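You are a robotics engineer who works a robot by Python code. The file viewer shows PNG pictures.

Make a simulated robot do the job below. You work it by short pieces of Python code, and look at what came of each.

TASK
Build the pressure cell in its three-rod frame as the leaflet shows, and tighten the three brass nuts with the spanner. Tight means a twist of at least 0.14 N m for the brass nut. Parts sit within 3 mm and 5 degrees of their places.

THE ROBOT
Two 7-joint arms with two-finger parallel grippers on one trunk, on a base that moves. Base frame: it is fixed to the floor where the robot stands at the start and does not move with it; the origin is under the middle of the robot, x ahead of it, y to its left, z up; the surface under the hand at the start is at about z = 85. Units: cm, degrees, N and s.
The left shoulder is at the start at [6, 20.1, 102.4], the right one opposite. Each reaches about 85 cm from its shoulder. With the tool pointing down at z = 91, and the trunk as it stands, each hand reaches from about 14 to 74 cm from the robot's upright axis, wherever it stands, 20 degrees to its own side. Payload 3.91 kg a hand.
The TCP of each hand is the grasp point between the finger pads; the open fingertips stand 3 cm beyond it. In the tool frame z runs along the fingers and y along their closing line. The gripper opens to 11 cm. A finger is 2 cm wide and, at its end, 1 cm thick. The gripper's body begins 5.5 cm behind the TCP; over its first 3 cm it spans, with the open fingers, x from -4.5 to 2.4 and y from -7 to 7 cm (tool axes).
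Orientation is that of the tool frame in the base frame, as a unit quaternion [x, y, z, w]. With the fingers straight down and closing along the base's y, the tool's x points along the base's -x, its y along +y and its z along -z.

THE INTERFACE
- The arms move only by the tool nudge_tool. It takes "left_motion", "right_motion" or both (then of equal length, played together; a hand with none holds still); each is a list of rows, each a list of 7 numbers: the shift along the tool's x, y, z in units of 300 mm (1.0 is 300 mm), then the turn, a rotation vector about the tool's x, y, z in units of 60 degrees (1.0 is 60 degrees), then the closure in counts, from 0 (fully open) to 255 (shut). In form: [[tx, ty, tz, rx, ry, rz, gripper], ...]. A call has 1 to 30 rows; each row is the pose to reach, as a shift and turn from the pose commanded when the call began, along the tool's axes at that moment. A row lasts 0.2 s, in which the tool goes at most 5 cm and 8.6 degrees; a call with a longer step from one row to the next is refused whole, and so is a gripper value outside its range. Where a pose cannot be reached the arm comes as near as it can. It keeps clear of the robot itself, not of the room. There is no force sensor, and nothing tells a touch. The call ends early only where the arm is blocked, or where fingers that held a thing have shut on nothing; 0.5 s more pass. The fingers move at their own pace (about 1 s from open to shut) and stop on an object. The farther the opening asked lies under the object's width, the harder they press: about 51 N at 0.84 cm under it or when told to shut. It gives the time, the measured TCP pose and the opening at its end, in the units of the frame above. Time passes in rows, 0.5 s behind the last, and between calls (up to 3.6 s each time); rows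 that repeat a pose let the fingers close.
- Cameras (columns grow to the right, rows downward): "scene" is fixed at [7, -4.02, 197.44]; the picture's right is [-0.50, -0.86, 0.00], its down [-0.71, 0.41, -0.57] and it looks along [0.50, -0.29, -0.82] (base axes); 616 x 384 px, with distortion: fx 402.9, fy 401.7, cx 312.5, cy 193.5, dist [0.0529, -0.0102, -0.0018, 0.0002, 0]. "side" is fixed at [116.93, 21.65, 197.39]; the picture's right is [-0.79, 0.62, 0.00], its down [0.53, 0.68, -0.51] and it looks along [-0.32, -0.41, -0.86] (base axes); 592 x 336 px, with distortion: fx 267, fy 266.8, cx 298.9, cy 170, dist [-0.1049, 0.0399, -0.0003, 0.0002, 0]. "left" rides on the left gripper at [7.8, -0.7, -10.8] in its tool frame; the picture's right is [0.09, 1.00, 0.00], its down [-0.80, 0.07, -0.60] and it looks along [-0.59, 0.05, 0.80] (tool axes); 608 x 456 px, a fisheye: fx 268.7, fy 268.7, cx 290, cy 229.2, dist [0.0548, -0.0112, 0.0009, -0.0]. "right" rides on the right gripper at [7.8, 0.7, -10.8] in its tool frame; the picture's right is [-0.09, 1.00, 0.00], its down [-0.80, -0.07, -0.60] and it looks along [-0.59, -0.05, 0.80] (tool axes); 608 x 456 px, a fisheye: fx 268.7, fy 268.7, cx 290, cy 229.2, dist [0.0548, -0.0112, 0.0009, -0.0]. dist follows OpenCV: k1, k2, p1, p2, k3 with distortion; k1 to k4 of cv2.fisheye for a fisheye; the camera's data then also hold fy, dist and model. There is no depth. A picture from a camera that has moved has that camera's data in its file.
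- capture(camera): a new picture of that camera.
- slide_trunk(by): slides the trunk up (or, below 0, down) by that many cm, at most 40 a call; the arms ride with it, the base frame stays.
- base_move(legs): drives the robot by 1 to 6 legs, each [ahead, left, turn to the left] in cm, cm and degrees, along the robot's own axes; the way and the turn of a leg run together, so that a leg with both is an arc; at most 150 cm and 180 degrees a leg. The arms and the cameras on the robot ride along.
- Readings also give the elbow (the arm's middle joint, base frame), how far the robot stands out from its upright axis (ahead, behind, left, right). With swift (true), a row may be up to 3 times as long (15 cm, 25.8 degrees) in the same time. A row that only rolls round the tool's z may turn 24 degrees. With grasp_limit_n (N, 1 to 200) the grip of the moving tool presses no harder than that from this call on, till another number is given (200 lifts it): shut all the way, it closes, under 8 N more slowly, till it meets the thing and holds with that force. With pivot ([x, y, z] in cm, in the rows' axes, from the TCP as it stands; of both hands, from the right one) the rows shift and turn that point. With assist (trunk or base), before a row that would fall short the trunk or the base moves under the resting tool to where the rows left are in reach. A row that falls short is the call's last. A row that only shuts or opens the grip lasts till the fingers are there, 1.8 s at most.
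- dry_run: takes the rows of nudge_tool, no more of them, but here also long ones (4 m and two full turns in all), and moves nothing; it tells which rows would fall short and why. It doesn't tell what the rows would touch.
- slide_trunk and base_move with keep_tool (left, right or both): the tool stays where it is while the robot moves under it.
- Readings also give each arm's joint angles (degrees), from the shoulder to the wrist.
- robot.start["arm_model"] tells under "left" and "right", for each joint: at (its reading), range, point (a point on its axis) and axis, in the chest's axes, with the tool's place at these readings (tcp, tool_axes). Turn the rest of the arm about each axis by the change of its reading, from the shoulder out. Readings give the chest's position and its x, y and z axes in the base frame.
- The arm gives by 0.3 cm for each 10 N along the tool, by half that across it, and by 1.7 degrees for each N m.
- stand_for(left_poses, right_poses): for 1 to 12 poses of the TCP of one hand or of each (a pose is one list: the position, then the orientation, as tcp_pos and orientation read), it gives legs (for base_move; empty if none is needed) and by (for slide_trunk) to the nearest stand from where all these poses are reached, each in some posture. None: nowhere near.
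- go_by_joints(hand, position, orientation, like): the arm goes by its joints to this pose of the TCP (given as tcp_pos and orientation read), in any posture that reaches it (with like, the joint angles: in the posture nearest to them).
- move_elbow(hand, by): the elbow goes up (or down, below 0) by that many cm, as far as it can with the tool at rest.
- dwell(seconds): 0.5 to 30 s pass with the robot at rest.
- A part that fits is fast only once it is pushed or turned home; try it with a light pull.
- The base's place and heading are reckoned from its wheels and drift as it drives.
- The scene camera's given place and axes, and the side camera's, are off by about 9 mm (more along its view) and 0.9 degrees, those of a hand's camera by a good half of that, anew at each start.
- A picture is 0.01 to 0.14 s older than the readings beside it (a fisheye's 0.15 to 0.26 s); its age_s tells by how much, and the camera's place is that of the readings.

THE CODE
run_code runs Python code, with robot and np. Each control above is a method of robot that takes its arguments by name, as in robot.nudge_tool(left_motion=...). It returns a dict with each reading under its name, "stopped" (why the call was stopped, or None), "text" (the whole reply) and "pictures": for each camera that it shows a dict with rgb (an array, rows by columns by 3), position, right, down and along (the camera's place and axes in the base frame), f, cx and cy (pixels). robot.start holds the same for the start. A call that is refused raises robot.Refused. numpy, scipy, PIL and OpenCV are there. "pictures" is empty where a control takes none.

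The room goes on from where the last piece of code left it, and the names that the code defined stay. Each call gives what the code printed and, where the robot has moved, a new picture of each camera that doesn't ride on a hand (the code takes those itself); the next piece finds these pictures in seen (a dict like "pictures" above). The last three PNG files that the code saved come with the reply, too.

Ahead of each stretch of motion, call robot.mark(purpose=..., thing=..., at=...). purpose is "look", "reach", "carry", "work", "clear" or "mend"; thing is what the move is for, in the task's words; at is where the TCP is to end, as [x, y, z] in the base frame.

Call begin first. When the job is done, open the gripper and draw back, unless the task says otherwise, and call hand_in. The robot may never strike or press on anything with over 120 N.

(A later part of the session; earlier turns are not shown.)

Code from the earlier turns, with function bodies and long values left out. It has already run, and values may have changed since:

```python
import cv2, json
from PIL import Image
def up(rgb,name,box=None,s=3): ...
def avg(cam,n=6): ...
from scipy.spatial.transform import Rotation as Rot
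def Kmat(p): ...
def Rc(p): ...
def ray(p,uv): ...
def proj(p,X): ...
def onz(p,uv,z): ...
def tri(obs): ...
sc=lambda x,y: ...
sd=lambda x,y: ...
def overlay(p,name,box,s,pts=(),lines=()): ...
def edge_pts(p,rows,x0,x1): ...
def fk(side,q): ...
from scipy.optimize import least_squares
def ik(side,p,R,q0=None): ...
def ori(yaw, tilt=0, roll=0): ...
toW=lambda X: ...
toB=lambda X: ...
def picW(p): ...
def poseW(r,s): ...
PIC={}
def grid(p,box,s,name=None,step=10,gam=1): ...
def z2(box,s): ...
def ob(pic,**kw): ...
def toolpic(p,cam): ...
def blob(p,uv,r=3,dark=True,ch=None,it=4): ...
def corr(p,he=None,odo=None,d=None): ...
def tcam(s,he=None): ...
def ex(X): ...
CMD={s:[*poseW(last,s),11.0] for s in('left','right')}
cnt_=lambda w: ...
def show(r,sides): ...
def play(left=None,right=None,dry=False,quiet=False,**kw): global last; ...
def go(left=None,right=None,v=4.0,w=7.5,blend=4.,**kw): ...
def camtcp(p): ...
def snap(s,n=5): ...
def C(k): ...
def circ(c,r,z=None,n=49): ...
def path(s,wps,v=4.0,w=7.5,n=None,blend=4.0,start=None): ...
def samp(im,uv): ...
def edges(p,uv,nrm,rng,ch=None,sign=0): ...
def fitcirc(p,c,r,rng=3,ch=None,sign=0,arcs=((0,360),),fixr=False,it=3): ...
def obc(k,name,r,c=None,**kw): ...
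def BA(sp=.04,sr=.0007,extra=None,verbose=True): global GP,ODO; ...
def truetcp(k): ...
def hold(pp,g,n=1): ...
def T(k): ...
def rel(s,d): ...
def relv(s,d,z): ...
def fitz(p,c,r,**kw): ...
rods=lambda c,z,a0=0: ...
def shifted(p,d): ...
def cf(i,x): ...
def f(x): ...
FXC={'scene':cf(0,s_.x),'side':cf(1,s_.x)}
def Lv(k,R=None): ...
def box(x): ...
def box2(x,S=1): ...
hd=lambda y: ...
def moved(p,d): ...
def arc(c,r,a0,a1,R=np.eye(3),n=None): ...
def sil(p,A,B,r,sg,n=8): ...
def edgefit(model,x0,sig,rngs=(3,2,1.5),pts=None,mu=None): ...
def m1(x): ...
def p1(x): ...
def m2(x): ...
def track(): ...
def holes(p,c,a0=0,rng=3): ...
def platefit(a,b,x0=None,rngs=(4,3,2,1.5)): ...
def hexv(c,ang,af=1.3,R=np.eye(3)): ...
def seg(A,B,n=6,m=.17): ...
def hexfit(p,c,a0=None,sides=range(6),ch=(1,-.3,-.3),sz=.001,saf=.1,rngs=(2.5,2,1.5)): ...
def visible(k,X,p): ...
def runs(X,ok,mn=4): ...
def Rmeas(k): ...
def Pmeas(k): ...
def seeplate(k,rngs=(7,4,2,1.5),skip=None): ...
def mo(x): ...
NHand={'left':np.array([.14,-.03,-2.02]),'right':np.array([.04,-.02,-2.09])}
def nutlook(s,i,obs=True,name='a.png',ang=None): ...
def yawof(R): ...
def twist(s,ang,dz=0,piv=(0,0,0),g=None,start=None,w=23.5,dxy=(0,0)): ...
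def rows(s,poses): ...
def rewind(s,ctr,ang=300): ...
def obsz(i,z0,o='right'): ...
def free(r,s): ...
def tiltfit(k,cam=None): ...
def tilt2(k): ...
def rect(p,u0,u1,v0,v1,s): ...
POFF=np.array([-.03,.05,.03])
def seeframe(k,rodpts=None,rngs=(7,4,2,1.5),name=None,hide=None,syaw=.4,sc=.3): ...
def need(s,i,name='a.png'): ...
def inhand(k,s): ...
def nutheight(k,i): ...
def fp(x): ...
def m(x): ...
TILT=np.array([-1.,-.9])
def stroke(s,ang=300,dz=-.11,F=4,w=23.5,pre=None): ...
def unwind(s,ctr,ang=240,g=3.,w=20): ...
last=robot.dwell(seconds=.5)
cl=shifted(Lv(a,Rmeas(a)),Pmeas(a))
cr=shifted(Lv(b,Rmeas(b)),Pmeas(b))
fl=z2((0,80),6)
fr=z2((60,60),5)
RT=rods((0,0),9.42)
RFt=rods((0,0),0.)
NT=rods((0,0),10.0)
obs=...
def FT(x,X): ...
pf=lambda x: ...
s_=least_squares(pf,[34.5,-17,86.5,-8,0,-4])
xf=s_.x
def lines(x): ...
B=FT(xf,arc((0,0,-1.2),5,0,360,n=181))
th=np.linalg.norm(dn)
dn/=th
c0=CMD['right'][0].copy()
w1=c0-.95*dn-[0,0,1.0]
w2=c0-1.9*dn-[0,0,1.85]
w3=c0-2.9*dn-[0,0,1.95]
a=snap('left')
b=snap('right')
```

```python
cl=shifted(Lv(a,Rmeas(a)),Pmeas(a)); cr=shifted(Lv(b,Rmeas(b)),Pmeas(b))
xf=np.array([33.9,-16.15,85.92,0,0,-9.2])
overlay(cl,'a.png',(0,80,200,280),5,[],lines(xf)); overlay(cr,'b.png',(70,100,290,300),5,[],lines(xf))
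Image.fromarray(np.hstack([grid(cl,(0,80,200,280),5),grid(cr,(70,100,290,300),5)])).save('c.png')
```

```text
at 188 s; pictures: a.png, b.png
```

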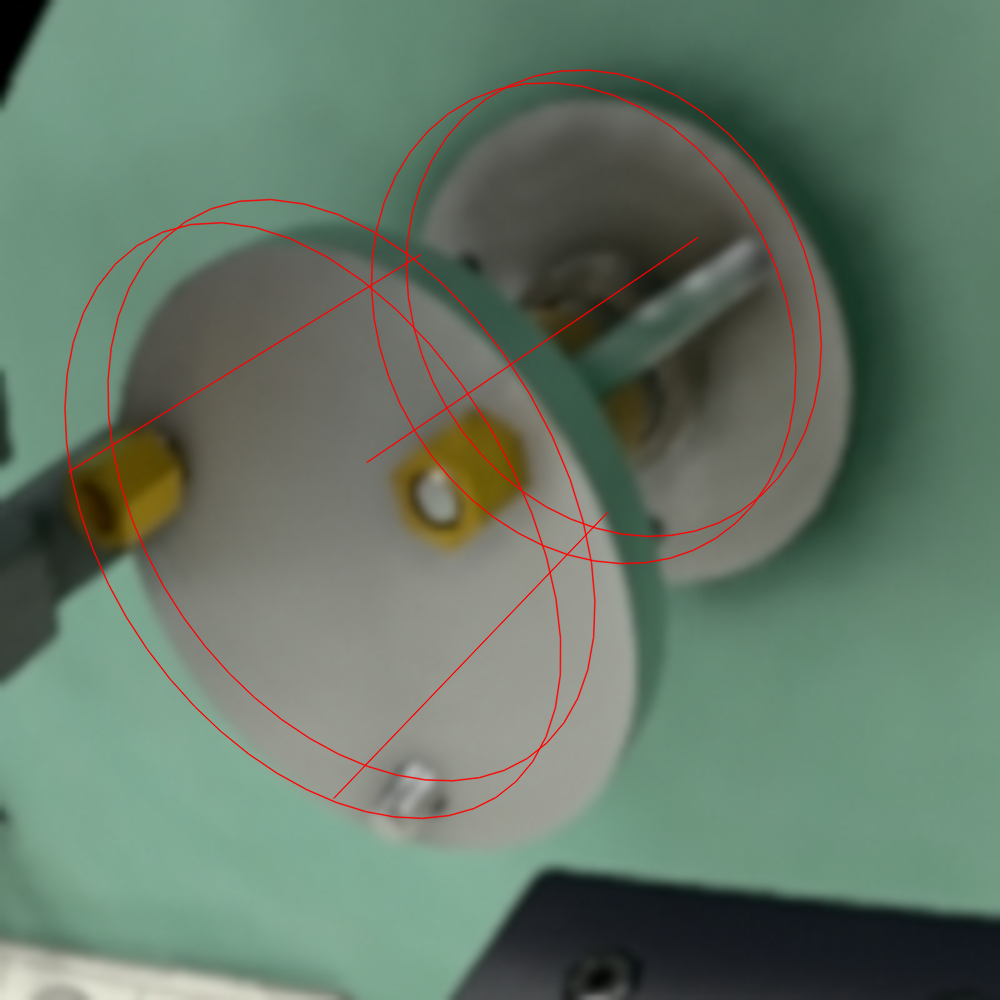

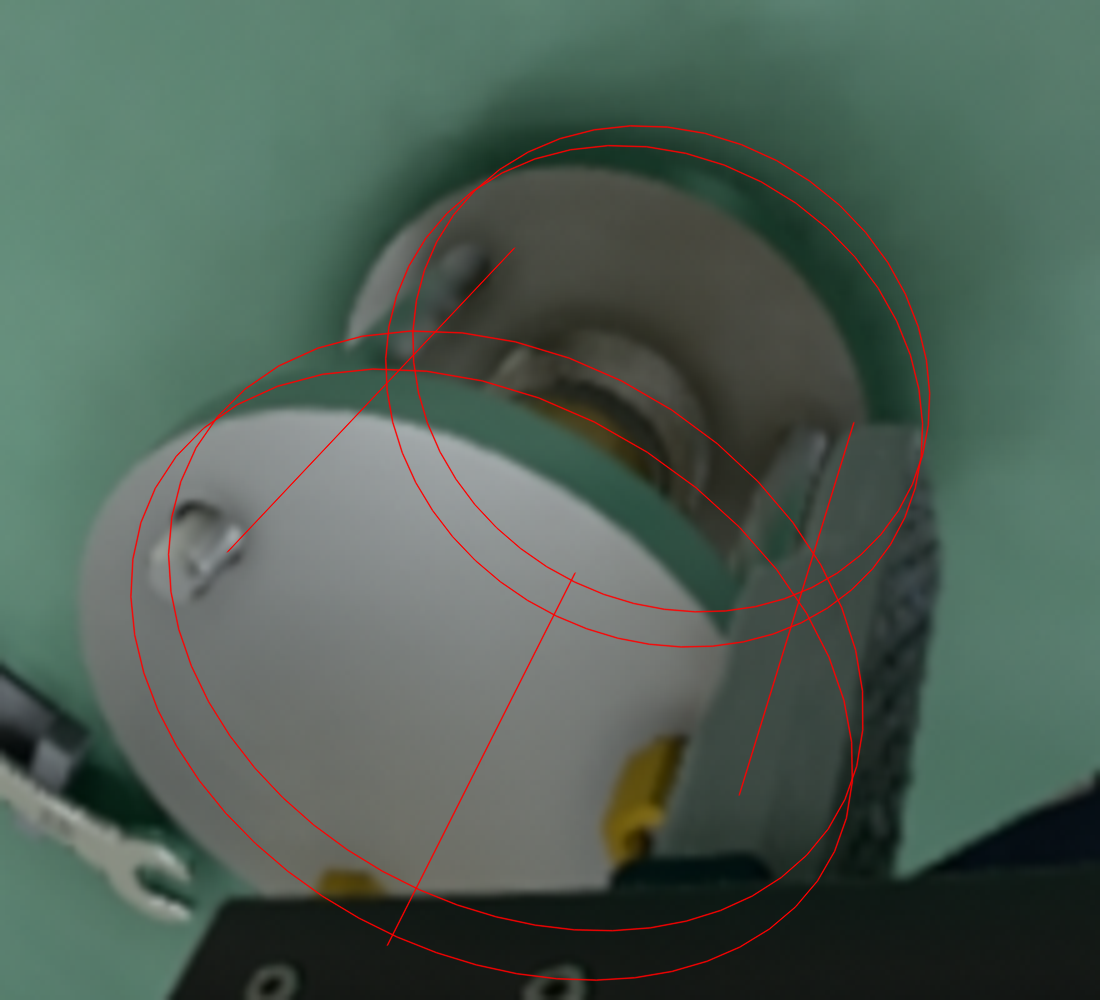

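```python
fl=z2((0,80),5); fr=z2((70,100),5)
obs=[(cl,RT[1],fl(436,497)),(cl,RT[0],fl(395,818)),(cl,NT[2],fl(95,505)),(cl,RFt[1],fl(755,258)),(cr,RT[0],fr(180,572)),(cr,RFt[0],fr(465,266)),(cr,RFt[2],fr(812,445))]
s_=least_squares(pf,xf); xf=s_.x; print(xf,np.round(s_.fun,1))
PC=np.array([xf[0],xf[1],94.3]); FYAW=xf[5]
p,x1=seeframe(a,{1:fl(436,497),0:fl(395,818)},name='a.png',syaw=3); p,x2=seeframe(b,{0:fr(180,572)},name='b.png',syaw=3)
print(TILT,POFF)
am=robot.start['arm_model']['right']; print(am)
```

```text
[ 34.26 -15.14  85.9    0.02   0.68 -10.97] [ 0.8 -1.3 -1.9 -0.5 -1.3 -0.6 -0.4 -1.4 -2.2 -1.7  1.  -0.3 -2.7  0.1]
  frame [ 34.5  -15.23  94.2 ] +- [0.02 0.03 0.04] off [0.06 0.04 0.03] tilt [-1.4  -1.92] yaw -10.98
  frame [ 34.23 -15.26  94.43] +- [0.02 0.05 0.09] off [0.01 0.04 0.03] tilt [-1.1  -1.28] yaw -12.94
[-1.  -0.9] [-0.03  0.05  0.03]
{'at': [9.41, 5.18, 11.09, 82.11, -21.05, 93.16, 0.53], 'range': [[-129.0, 129.0], [-84.0, 118.0], [-147.0, 147.0], [2.0, 152.0], [-164.0, 164.0], [-115.0, 115.0], [-172.0, 172.0]], 'point': [[5.88, -14.57, -15.08], [5.86, -20.07, 0.04], [6.75, -23.67, 9.48], [8.83, -32.07, 31.51], [18.8, -31.97, 32.07], [39.98, -31.78, 33.28], [39.99, -31.78, 26.28]], 'axis': [[0.0013, 0.3423, -0.9396], [0.163, 0.927, 0.3379], [0.0878, -0.3548, 0.9308], [-0.029, 0.9331, 0.3584], [0.9984, 0.0092, 0.0569], [-0.0092, 1.0, -0.0002], [0.0017, -0.0002, -1.0]], 'slides': [False, False, False, False, False, False, False], 'tcp': [40.01, -31.78, 12.78], 'tool_axes': [[-1.0, 0.0001, -0.0017], [0.0001, 1.0, -0.0002], [0.0017, -0.0002, -1.0]]}
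at 188 s; pictures: a.png, b.png
```

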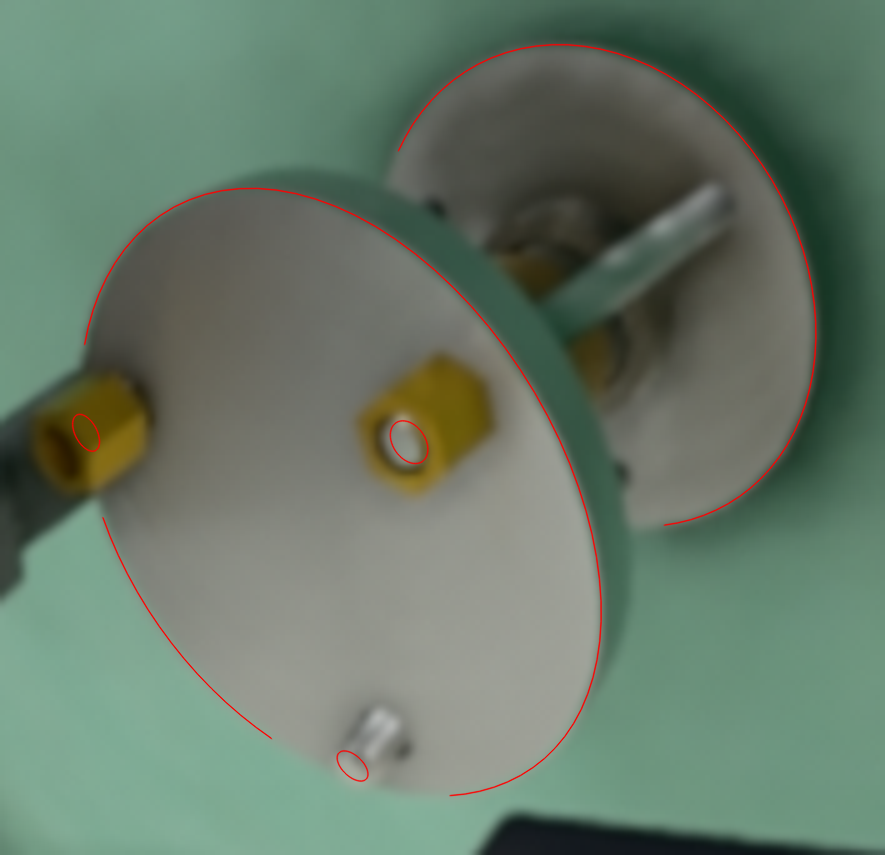

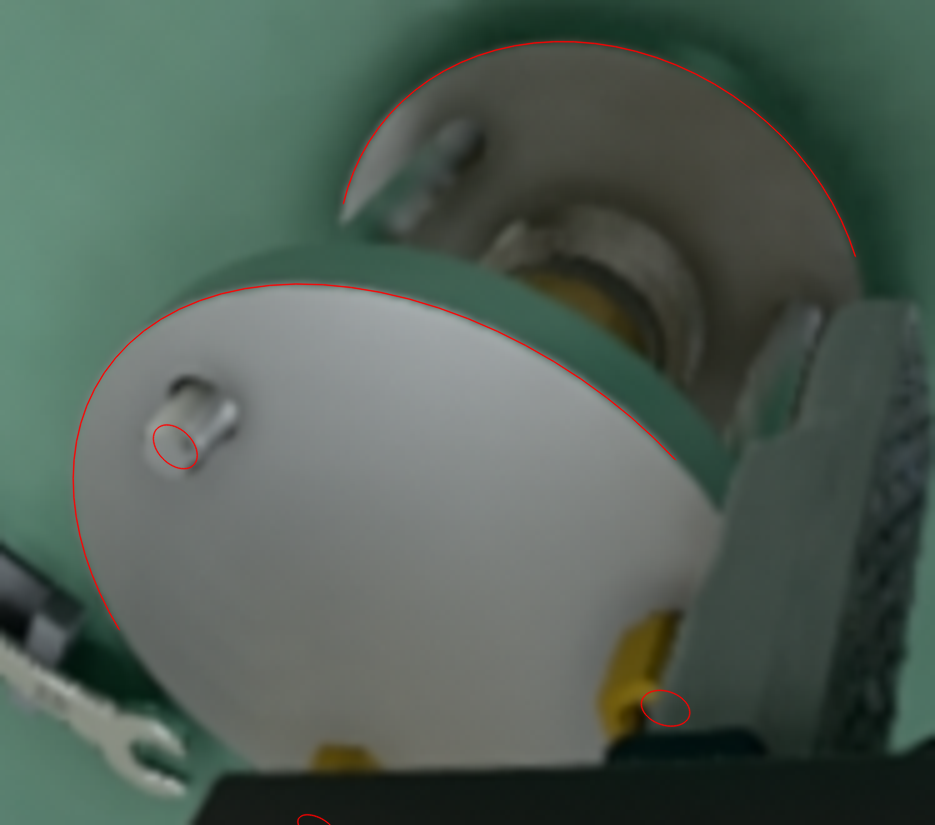

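```python
PC=np.array([34.3,-15.22,94.3]); FYAW=-11.7
def fk(s,q):
    am=robot.start['arm_model'][s]; Rm=np.eye(3); t=np.zeros(3); P=[]
    for i in range(7):
        p=np.array(am['point'][i]); ax=np.array(am['axis'][i]); P.append(Rm@p+t)
        Ri=Rot.from_rotvec(ax/np.linalg.norm(ax)*(q[i]-am['at'][i]),degrees=True).as_matrix(); t=Rm@(p-Ri@p)+t; Rm=Rm@Ri
    o=np.array([0,0,last['chest position'][2]])
    return Rm@np.array(am['tcp'])+t+o, Rm@np.array(am['tool_axes']).T, np.array(P)+o
def ik(s,p,R,q0):
    rg=np.array(robot.start['arm_model'][s]['range']); q0=np.clip(np.array(q0,float),rg[:,0]+1.1,rg[:,1]-1.1)
    def f(q):
        a,b,_=fk(s,q); return np.r_[a-p,Rot.from_matrix(b@R.T).as_rotvec(degrees=True)*.3,(q-q0)*.002]
    r=least_squares(f,q0,bounds=(rg[:,0]+1,rg[:,1]-1)); return r.x,np.abs(r.fun[:6]).max()
print(fk('right',last['right_joint angles'])[0],fk('left',last['left_joint angles'])[0])
uv=lambda a:np.array([np.cos(np.radians(a)),np.sin(np.radians(a)),0.])
az=FYAW+120; SL=14; RH=ori(az-180,-(90-SL)); print(RH)
cc=np.r_[PC[:2],89.4]-1.9*uv(az); PH=cc-1.6*RH[:,2]; pre=PH-6*uv(az)+[0,0,1]
def Rmix(yaw,t): return Rot.from_rotvec(-uv(az+90)*t,degrees=True).as_matrix()@ori(yaw)
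print(np.abs(Rmix(az-180,90-SL)-RH).max())
wps=[((31.8,-28.5,97.5),Rmix(128,3),3.),((35.5,-31,97),Rmix(40,32),6.),((37.5,-28,93),Rmix(-45,66),10.),(pre,RH,10.5)]
pp=path('right',wps,w=8.2); q=last['right_joint angles']; print(len(pp))
for i,(p,R_,g_) in enumerate(pp+[(PH,RH,0),(PH+[.2,-4.6,0],RH,0)]):
    q,e=ik('right',p,R_,q); P_=fk('right',q)[2]
    if i%3==0 or i>=len(pp)-1: print(i,p,np.round(q),round(e,2),'elbow',P_[3],'wrist',P_[5],'cam',p+R_@[7.8,.7,-10.8])
sc=FXC['scene'] if isinstance(FXC,dict) else None
print(type(FXC))
grid(seen['scene'],(370,250,490,370),7,'a.png')
```

```text
[ 31.35 -23.35  95.78] [35.91  0.81 97.77]
[[-0.08  0.95 -0.3 ]
 [ 0.23  0.31  0.92]
 [ 0.97  0.   -0.24]]
1.1102230246251565e-16
31
0 [ 31.36 -24.44  96.12] [   5.    1.    7.  126.  -24.   56. -130.] 0.0 elbow [  6.63 -31.71 134.15] wrist [ 31.43 -24.57 116.62] cam [ 37.42 -29.52 106.87]
3 [ 31.99 -28.54  97.44] [  10.    1.    2.  120.  -19.   61. -122.] 0.0 elbow [  6.26 -31.72 134.16] wrist [ 32.82 -29.84 117.88] cam [ 36.17 -36.08 107.62]
6 [ 32.97 -29.29  97.34] [  12.    6.   -1.  113.  -13.   67. -106.] 0.0 elbow [  9.45 -32.29 133.74] wrist [ 35.99 -32.65 117.34] cam [ 35.24 -38.74 106.49]
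9 [ 33.96 -29.96  97.21] [ 14.  11.  -4. 107.  -5.  72. -91.] 0.0 elbow [ 11.98 -32.87 133.11] wrist [ 38.11 -36.   116.35] cam [ 33.6  -40.35 105.57]
12 [ 34.95 -30.63  97.07] [ 16.  14.  -8. 103.   3.  76. -77.] 0.0 elbow [ 13.74 -33.47 132.44] wrist [ 38.98 -39.49 115.11] cam [ 31.72 -40.82 105.06]
15 [ 35.74 -30.64  96.52] [ 17.  19. -11.  99.   9.  80. -59.] 0.0 elbow [ 16.26 -34.01 131.42] wrist [ 40.4  -41.64 113.18] cam [ 31.11 -39.77 105.07]
18 [ 36.28 -29.83  95.44] [ 16.  26. -14.  95.  14.  88. -41.] 0.0 elbow [ 20.18 -34.42 129.48] wrist [ 42.95 -42.78 109.85] cam [ 32.39 -38.05 105.19]
21 [ 36.82 -29.01  94.35] [ 17.  33. -17.  92.  21.  94. -23.] 0.0 elbow [ 23.3  -34.84 127.34] wrist [ 44.08 -44.22 106.03] cam [ 34.23 -36.64 104.98]
24 [ 37.36 -28.18  93.26] [ 18.  38. -21.  91.  30.  98.  -5.] 0.0 elbow [ 25.48 -35.28 125.38] wrist [ 43.69 -45.51 102.21] cam [ 36.39 -35.62 104.29]
27 [ 37.35 -25.53  91.56] [ 17.  44. -23.  92.  37. 100.  13.] 0.0 elbow [ 28.17 -34.74 123.16] wrist [ 43.67 -44.03  97.72] cam [ 39.4  -33.23 102.26]
30 [ 37.27 -24.19  90.79] [ 16.  46. -24.  93.  40. 101.  21.] 0.0 elbow [ 29.31 -34.38 122.13] wrist [ 43.51 -43.08  95.74] cam [ 40.63 -32.13 100.97]
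31 [ 35.38 -18.5   89.79] [ 11.  46. -22. 103.  43.  92.  19.] 0.0 elbow [ 29.48 -32.64 123.09] wrist [ 41.63 -37.39  94.74] cam [ 38.75 -26.44  99.97]
32 [ 35.58 -23.1   89.79] [ 16.  46. -24.  98.  39.  98.  18.] 0.0 elbow [ 29.26 -34.29 122.25] wrist [ 41.83 -41.99  94.74] cam [ 38.95 -31.04  99.97]
<class 'dict'>
at 188 s; pictures: a.png
```

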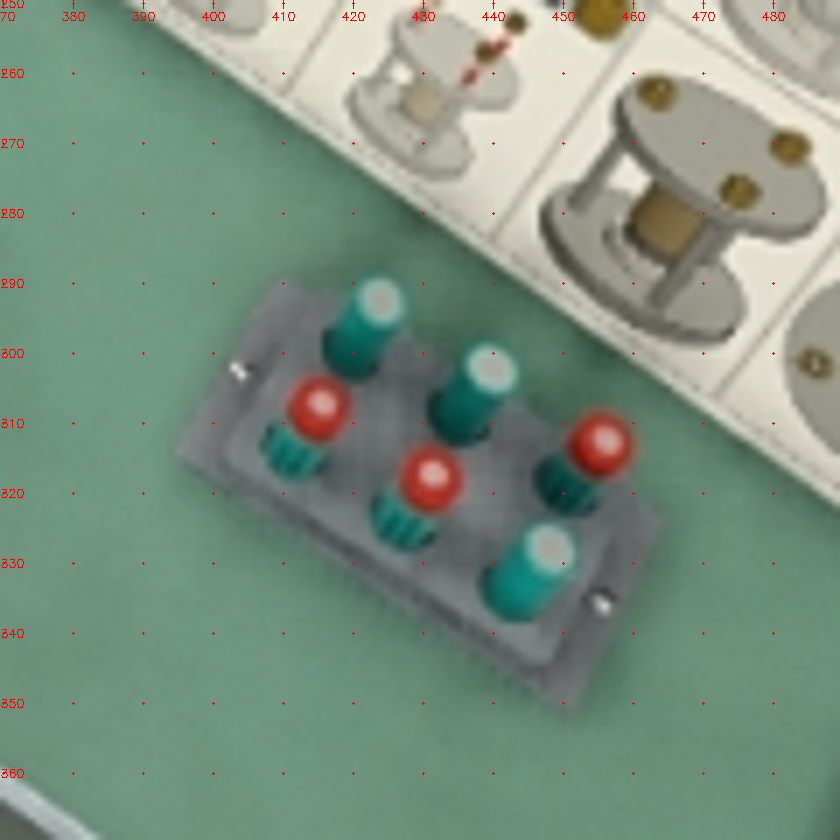

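```python
sc=FXC['scene']; print({k:v for k,v in sc.items() if k!='rgb'})
for nm,u,z in(('cell red',(415.3,307.5),91.6),('cell white',(423.8,292.3),91.6),('holder c1',(394.3,314),84.9),('holder c2',(409.5,289),84.9),('leaf corner',(379,243),84.9)):
    print(nm,onz(sc,u,z))
play(right=pp[1:],dry=True)
ims=[]
for k in list(PIC)[-40:]:
    im=cv2.resize(PIC[k]['rgb'],(228,171),interpolation=cv2.INTER_AREA).copy(); cv2.putText(im,k,(3,14),0,.5,(255,255,0),1); ims.append(im)
Image.fromarray(np.vstack([np.hstack(ims[i:i+8]) for i in range(0,40,8)])).save('a.png')
grid(seen['scene'],(190,130,370,290),6,'b.png',gam=.6); grid(seen['side'],(285,80,385,190),9,'c.png',gam=.6)
```

```text
{'position': array([ -9.08, -55.04, 196.2 ]), 'right': array([ 0.58, -0.82,  0.01]), 'down': array([-0.66, -0.47, -0.59]), 'along': array([ 0.48,  0.34, -0.81]), 'f': 402.9, 'cx': 312.5, 'cy': 193.5, 'fy': 401.7, 'dist': array([ 0.05, -0.01, -0.  ,  0.  ,  0.  ]), 'model': 'radial', 'age_s': 0.046, 'noise': np.float64(1.1037065755559856), 'side': 'left', 'odo': True}
cell red [ 38.15 -55.52  91.6 ]
cell white [ 43.3  -55.47  91.6 ]
holder c1 [ 36.09 -51.66  84.9 ]
holder c2 [ 45.16 -51.71  84.9 ]
leaf corner [ 53.23 -37.01  84.9 ]
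every row is in reach
at 188 s; pictures: scene, side, a.png, b.png, c.png
```

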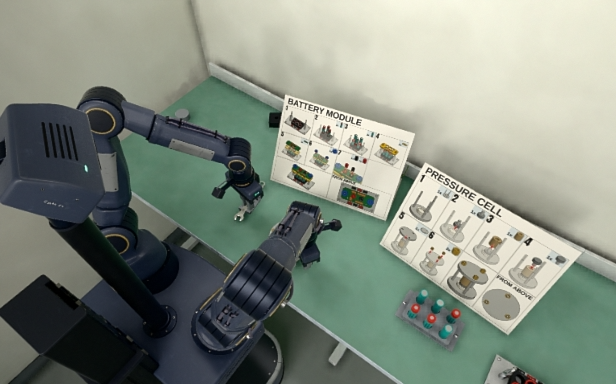

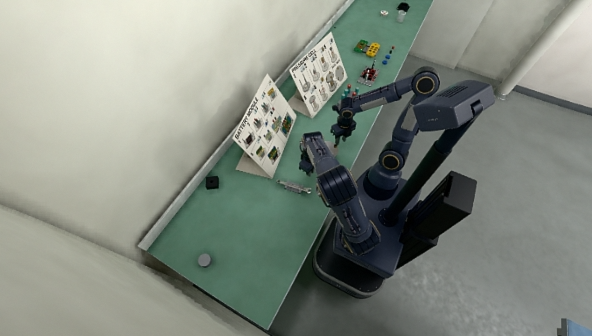

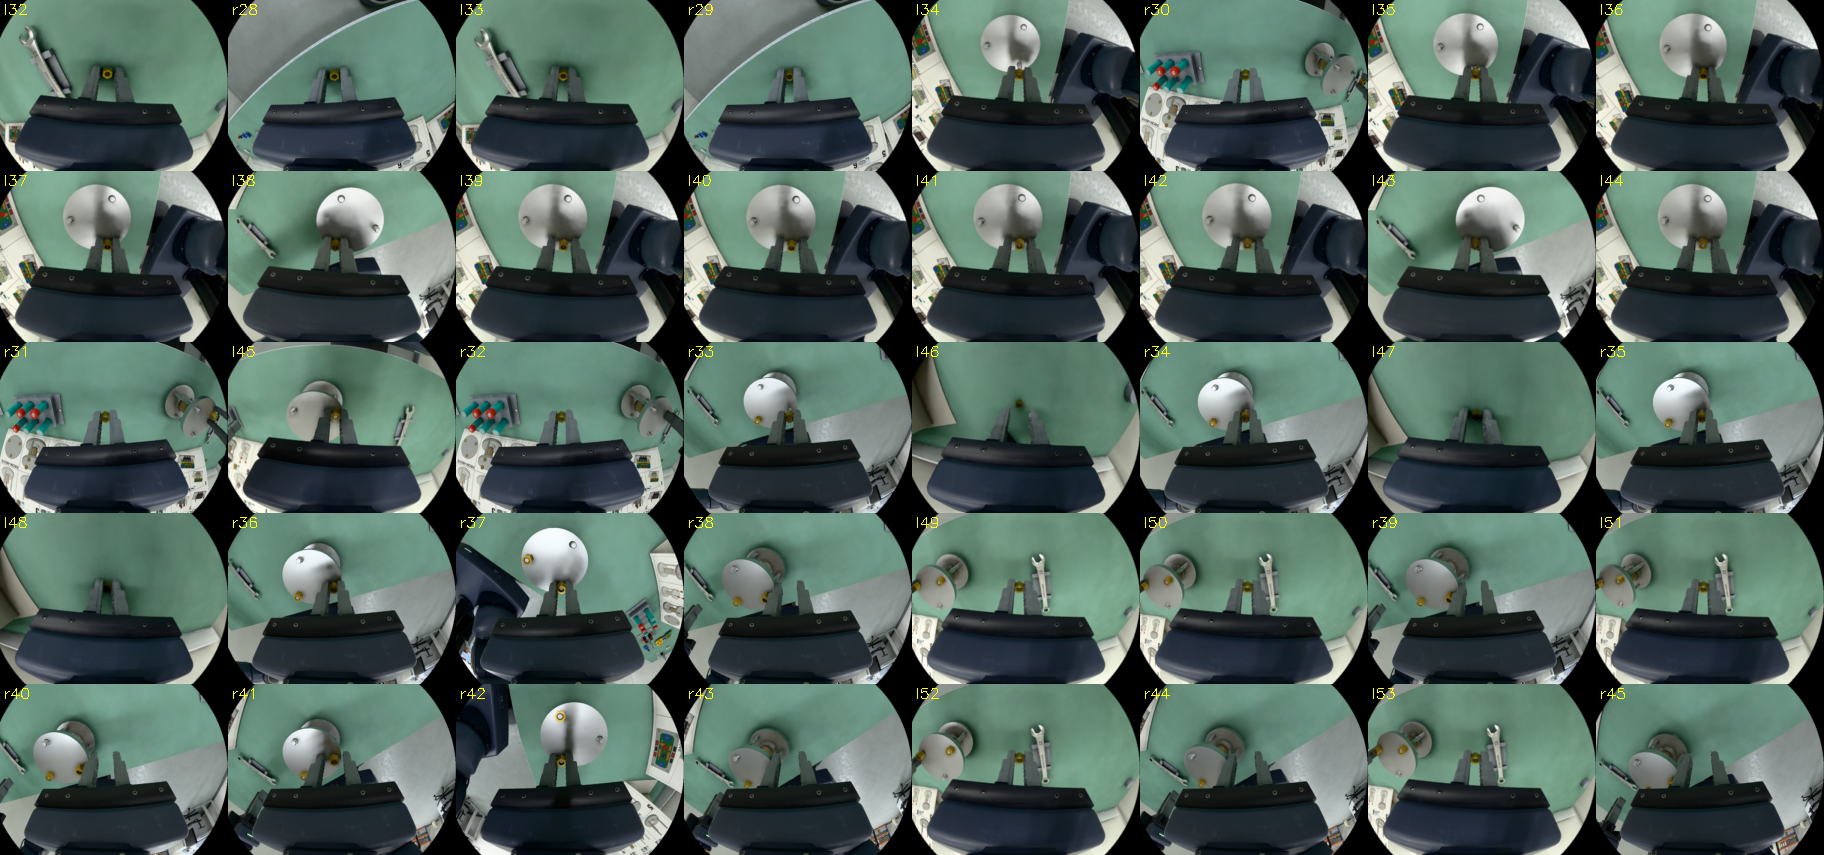

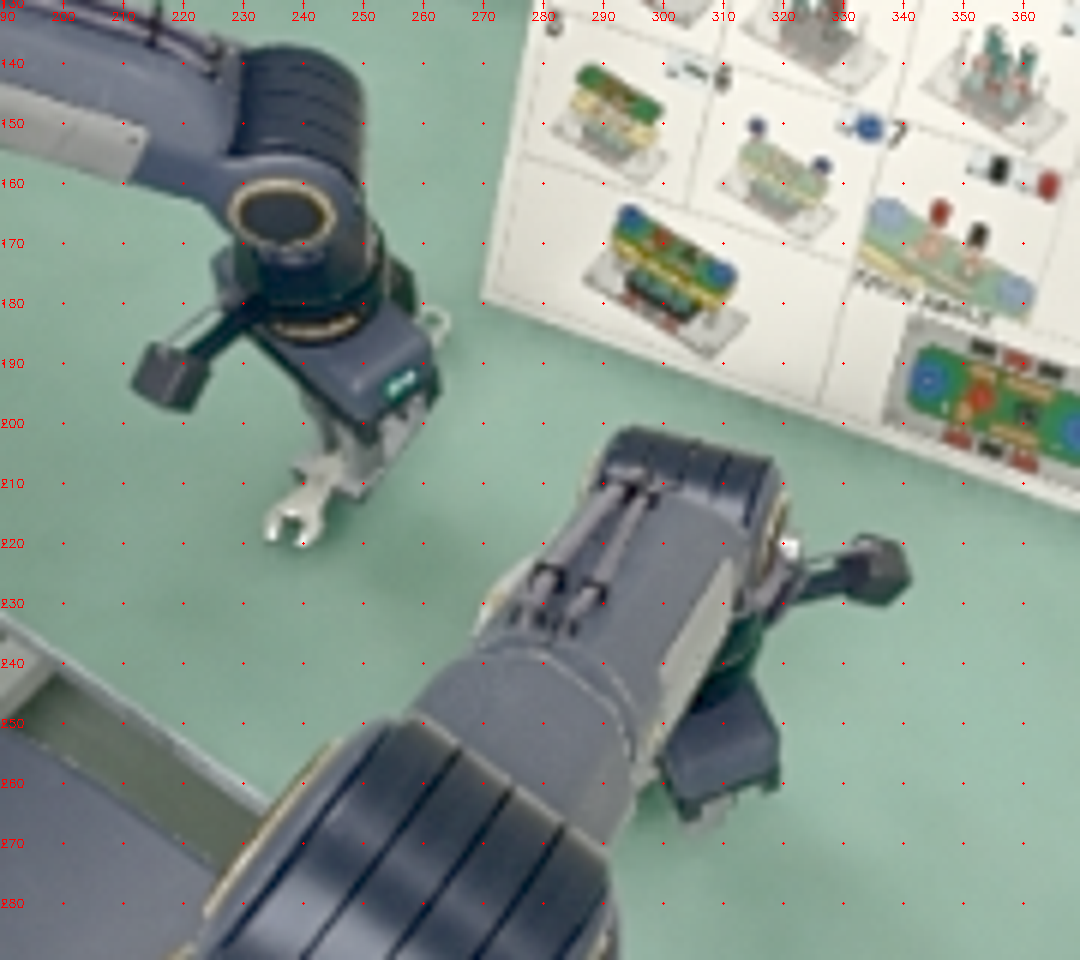

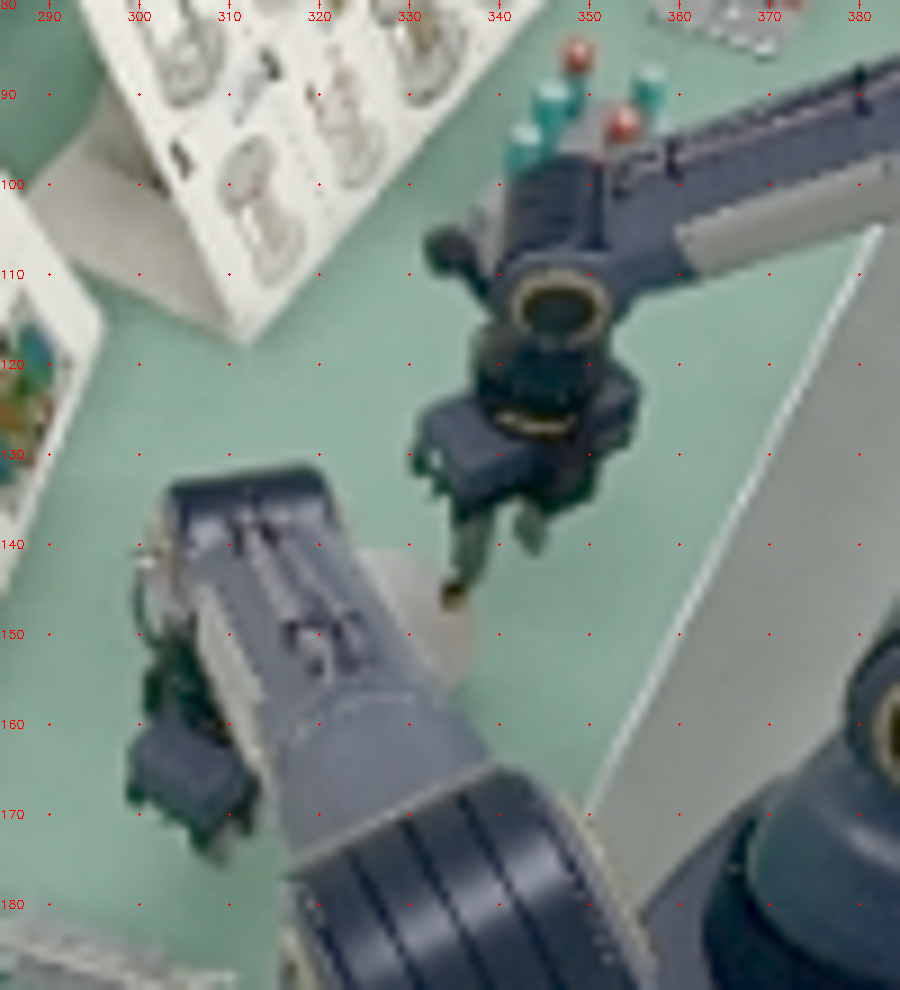

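```python
pp=path('right',wps,w=8.45); print(len(pp))
robot.mark(purpose='reach',thing='three-rod frame',at=toB(PH))
r=play(right=pp)
b=snap('right'); a=snap('left')
Image.fromarray(PIC[b]['rgb']).resize((1216,912),Image.BICUBIC).save('a.png')
cr=shifted(Lv(b,Rmeas(b)),Pmeas(b)); xf=np.r_[PC[:2],85.92,0,0,FYAW]
overlay(cr,'b.png',(180,0,420,230),5,[],lines(xf))
```

```text
31
  right t 194.8 read [ 37.27 -24.07  90.53] -cmd [-0.    0.13 -0.26] rot [0.15 0.16 0.08] w 10.49 q [ 20  45 -17  94  37  98  24]
r46 cam-tcp [ 37.09 -24.19  90.75] -cmd [-0.17 -0.   -0.03] rot [0.15 0.23 0.02]
l54 cam-tcp [36.    0.52 97.68] -cmd [0.   0.02 0.18] rot [-0.05  0.05  0.04]
at 195 s; pictures: scene, side, a.png, b.png
```

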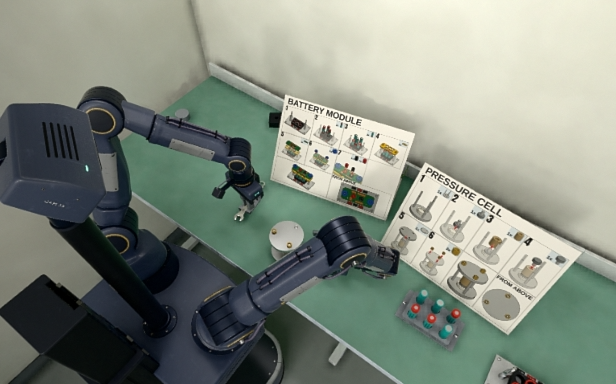

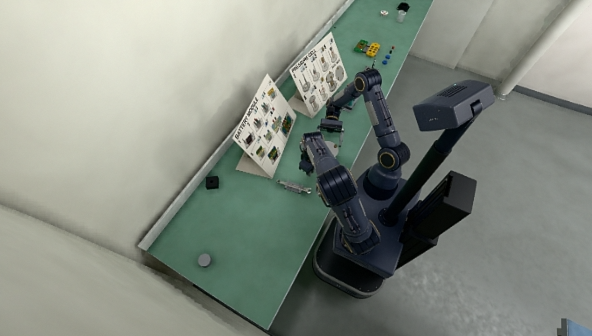

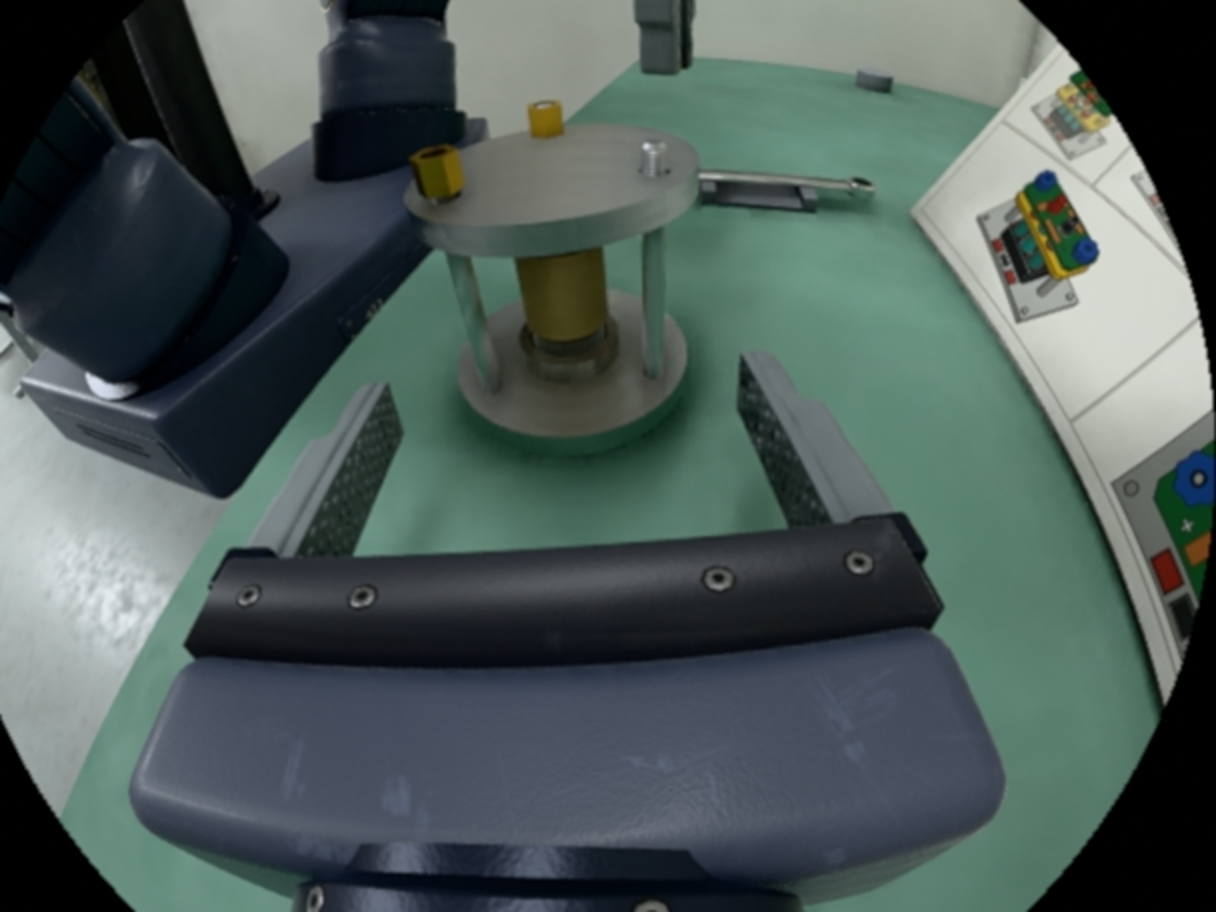

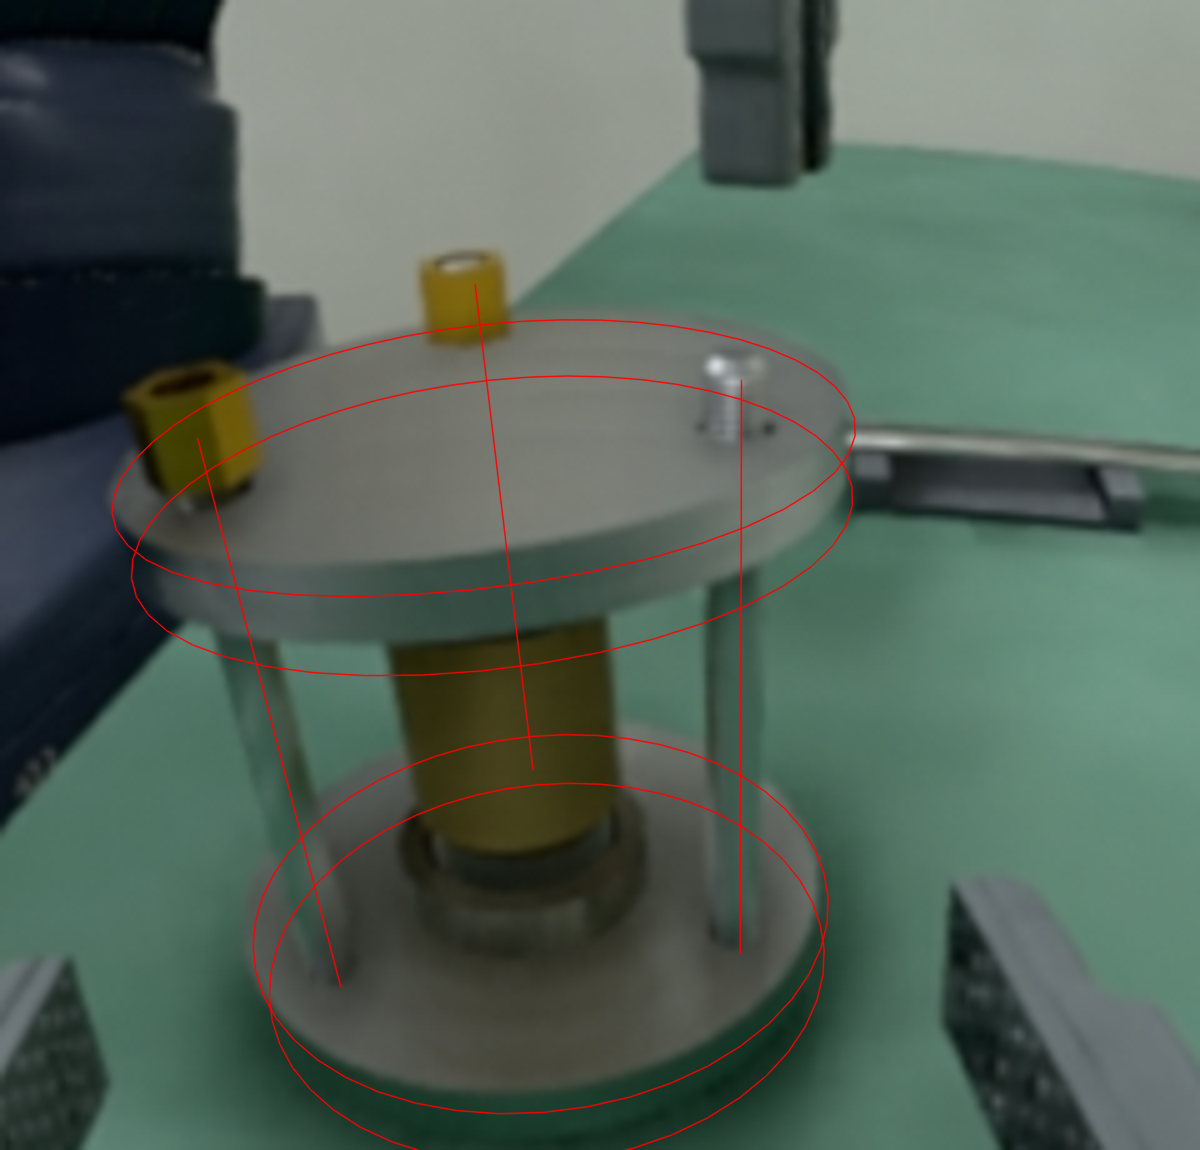

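```python
fr=z2((180,0),5)
obs=[(cr,RT[1],fr(462,266)),(cr,RT[0],fr(737,362)),(cr,NT[2],fr(183,380)),(cr,RFt[0],fr(734,938)),(cr,RFt[2],fr(326,972))]
s_=least_squares(pf,xf); print(s_.x,np.round(s_.fun,1))
mid=FT(s_.x,(RFt[0]+RFt[2])/2+[0,0,3.5]); d=mid-cc-(Pmeas(b)-CMD['right'][0]); print('rods mid vs plan',d)
assert np.linalg.norm(d[:2])<.6
PH=PH+[d[0],d[1],.2]
r=go(right=[(PH,RH,8.6)],v=1.6)
r=play(right=[(PH,RH,0.)],grasp_limit_n=6)
b=snap('right'); Image.fromarray(PIC[b]['rgb']).resize((1216,912),Image.BICUBIC).save('a.png')
```

```text
[ 34.09 -15.14  86.15   0.48   0.86 -10.3 ] [ 0.1  0.2  0.3  0.3 -0.5 -0.5 -0.7 -0.3  0.9  0.3]
rods mid vs plan [-0.02  0.    0.38]
  right t 196.5 read [ 35.27 -18.39  89.75] -cmd [-0.09  0.1  -0.24] rot [ 0.08  0.15 -0.11] w 8.62 q [ 16  44 -16 104  41  89  22]
  right t 198.3 read [ 35.37 -18.4   89.77] -cmd [ 0.01  0.09 -0.22] rot [-0.    0.04 -0.36] w 7.35 q [ 16  44 -16 104  41  89  22]
r47 cam-tcp [ 35.47 -18.6   89.88] -cmd [ 0.1 -0.1 -0.1] rot [-0.14  0.08 -0.29]
at 198 s; pictures: scene, side, a.png
```

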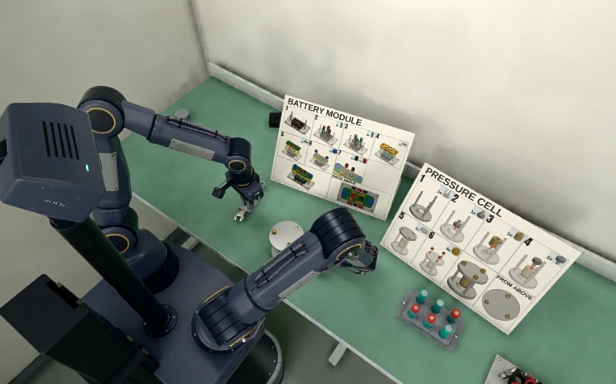

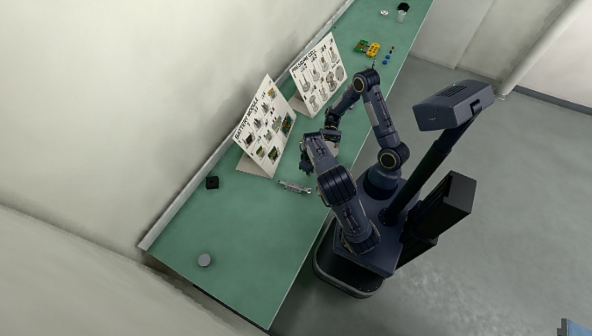

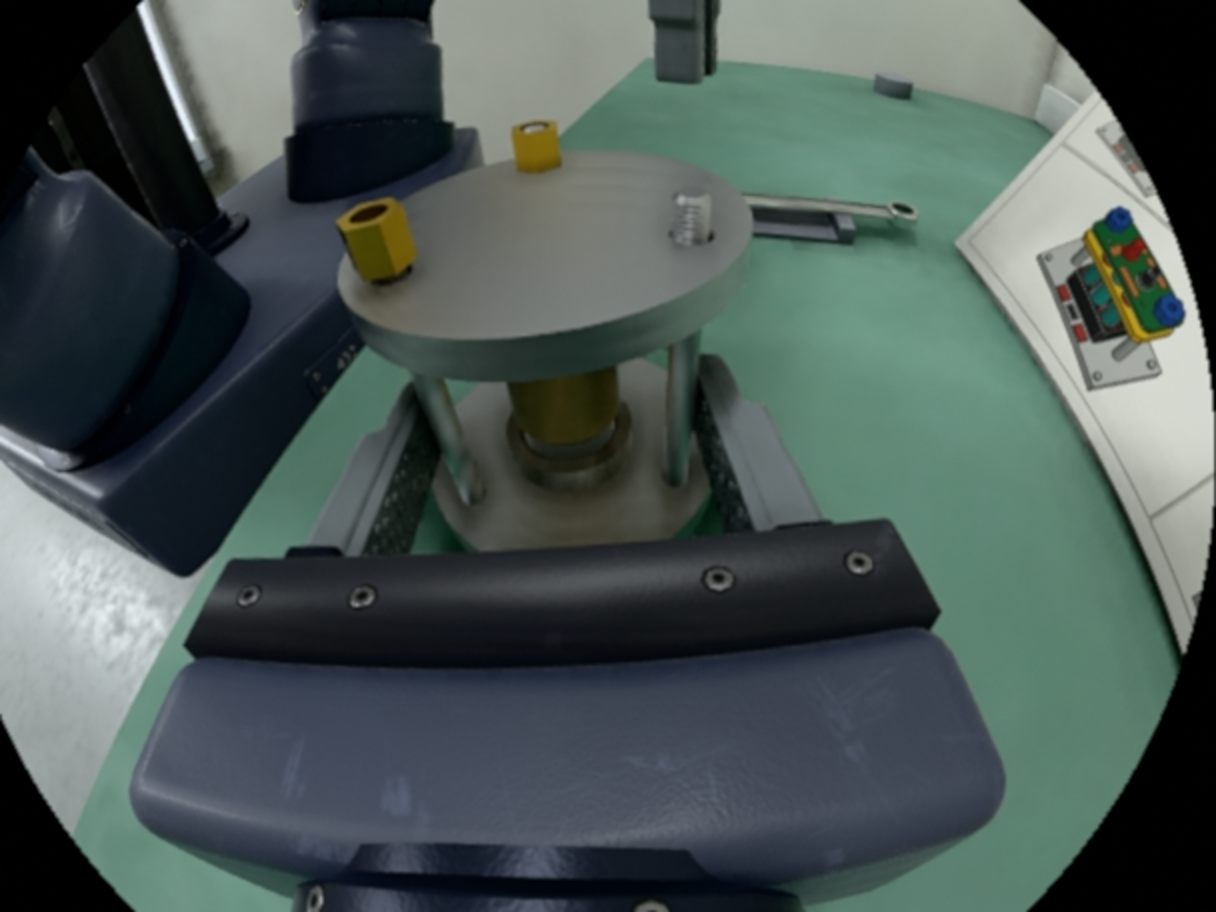

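```python
sh=np.array([.15,-4.2,0]); PH=PH+sh; PC=PC+sh
robot.mark(purpose='mend',thing='three-rod frame',at=toB(PH))
r=go(right=[(PH,RH,0.)],v=.6,grasp_limit_n=20)
a=snap('left'); b=snap('right')
NHand['left']=np.array([.13,-.01,-2.03]); xh=inhand(a,'left')
cl=shifted(Lv(a,Rmeas(a)),Pmeas(a)); xf=np.r_[PC[:2],85.92,0,0,FYAW]
t=T(a); Image.fromarray(np.hstack([overlay(cl,None,(0,80,200,280),4,[],lines(xf)),overlay(t,None,(262,172,312,222),16,[],[hexv([xh[0],xh[1],-2.03],0),hexv([xh[0],xh[1],-3.2],0)])])).save('a.png')
Image.fromarray(PIC[b]['rgb']).resize((1216,912),Image.BICUBIC).save('b.png')
for i in (0,2):
    for yw in (100,-200): 
        q0=np.array(last['left_joint angles']); q0[6]=yw+60; print(i,yw,np.round(ik('left',rods(PC,97.7,FYAW)[i],ori(yw),q0)[0]))
```

```text
right t 200.4 read [ 35.53 -22.25  89.76] -cmd [ 0.02  0.44 -0.23] rot [ 0.23  0.07 -0.02] w 7.35 q [ 19  44 -17  99  38  94  21]
l55 cam-tcp [35.85  0.64 97.63] -cmd [-0.15  0.14  0.13] rot [-0.18  0.    0.1 ]
r48 cam-tcp [ 35.51 -22.24  89.88] -cmd [-0.    0.46 -0.11] rot [ 0.    0.05 -0.07]
  in hand [ 0.14 -0.01] [-0.26, -0.32, -0.26, -0.32]
0 100 [-49.  57.   9.  68. -19.  73. 163.]
0 -200 [ -49.   57.    9.   68.  -19.   73. -137.]
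2 100 [-55.  55.  10.  73. -18.  71. 170.]
2 -200 [ -55.   55.   10.   73.  -18.   71. -130.]
at 200 s; pictures: scene, side, a.png, b.png
```

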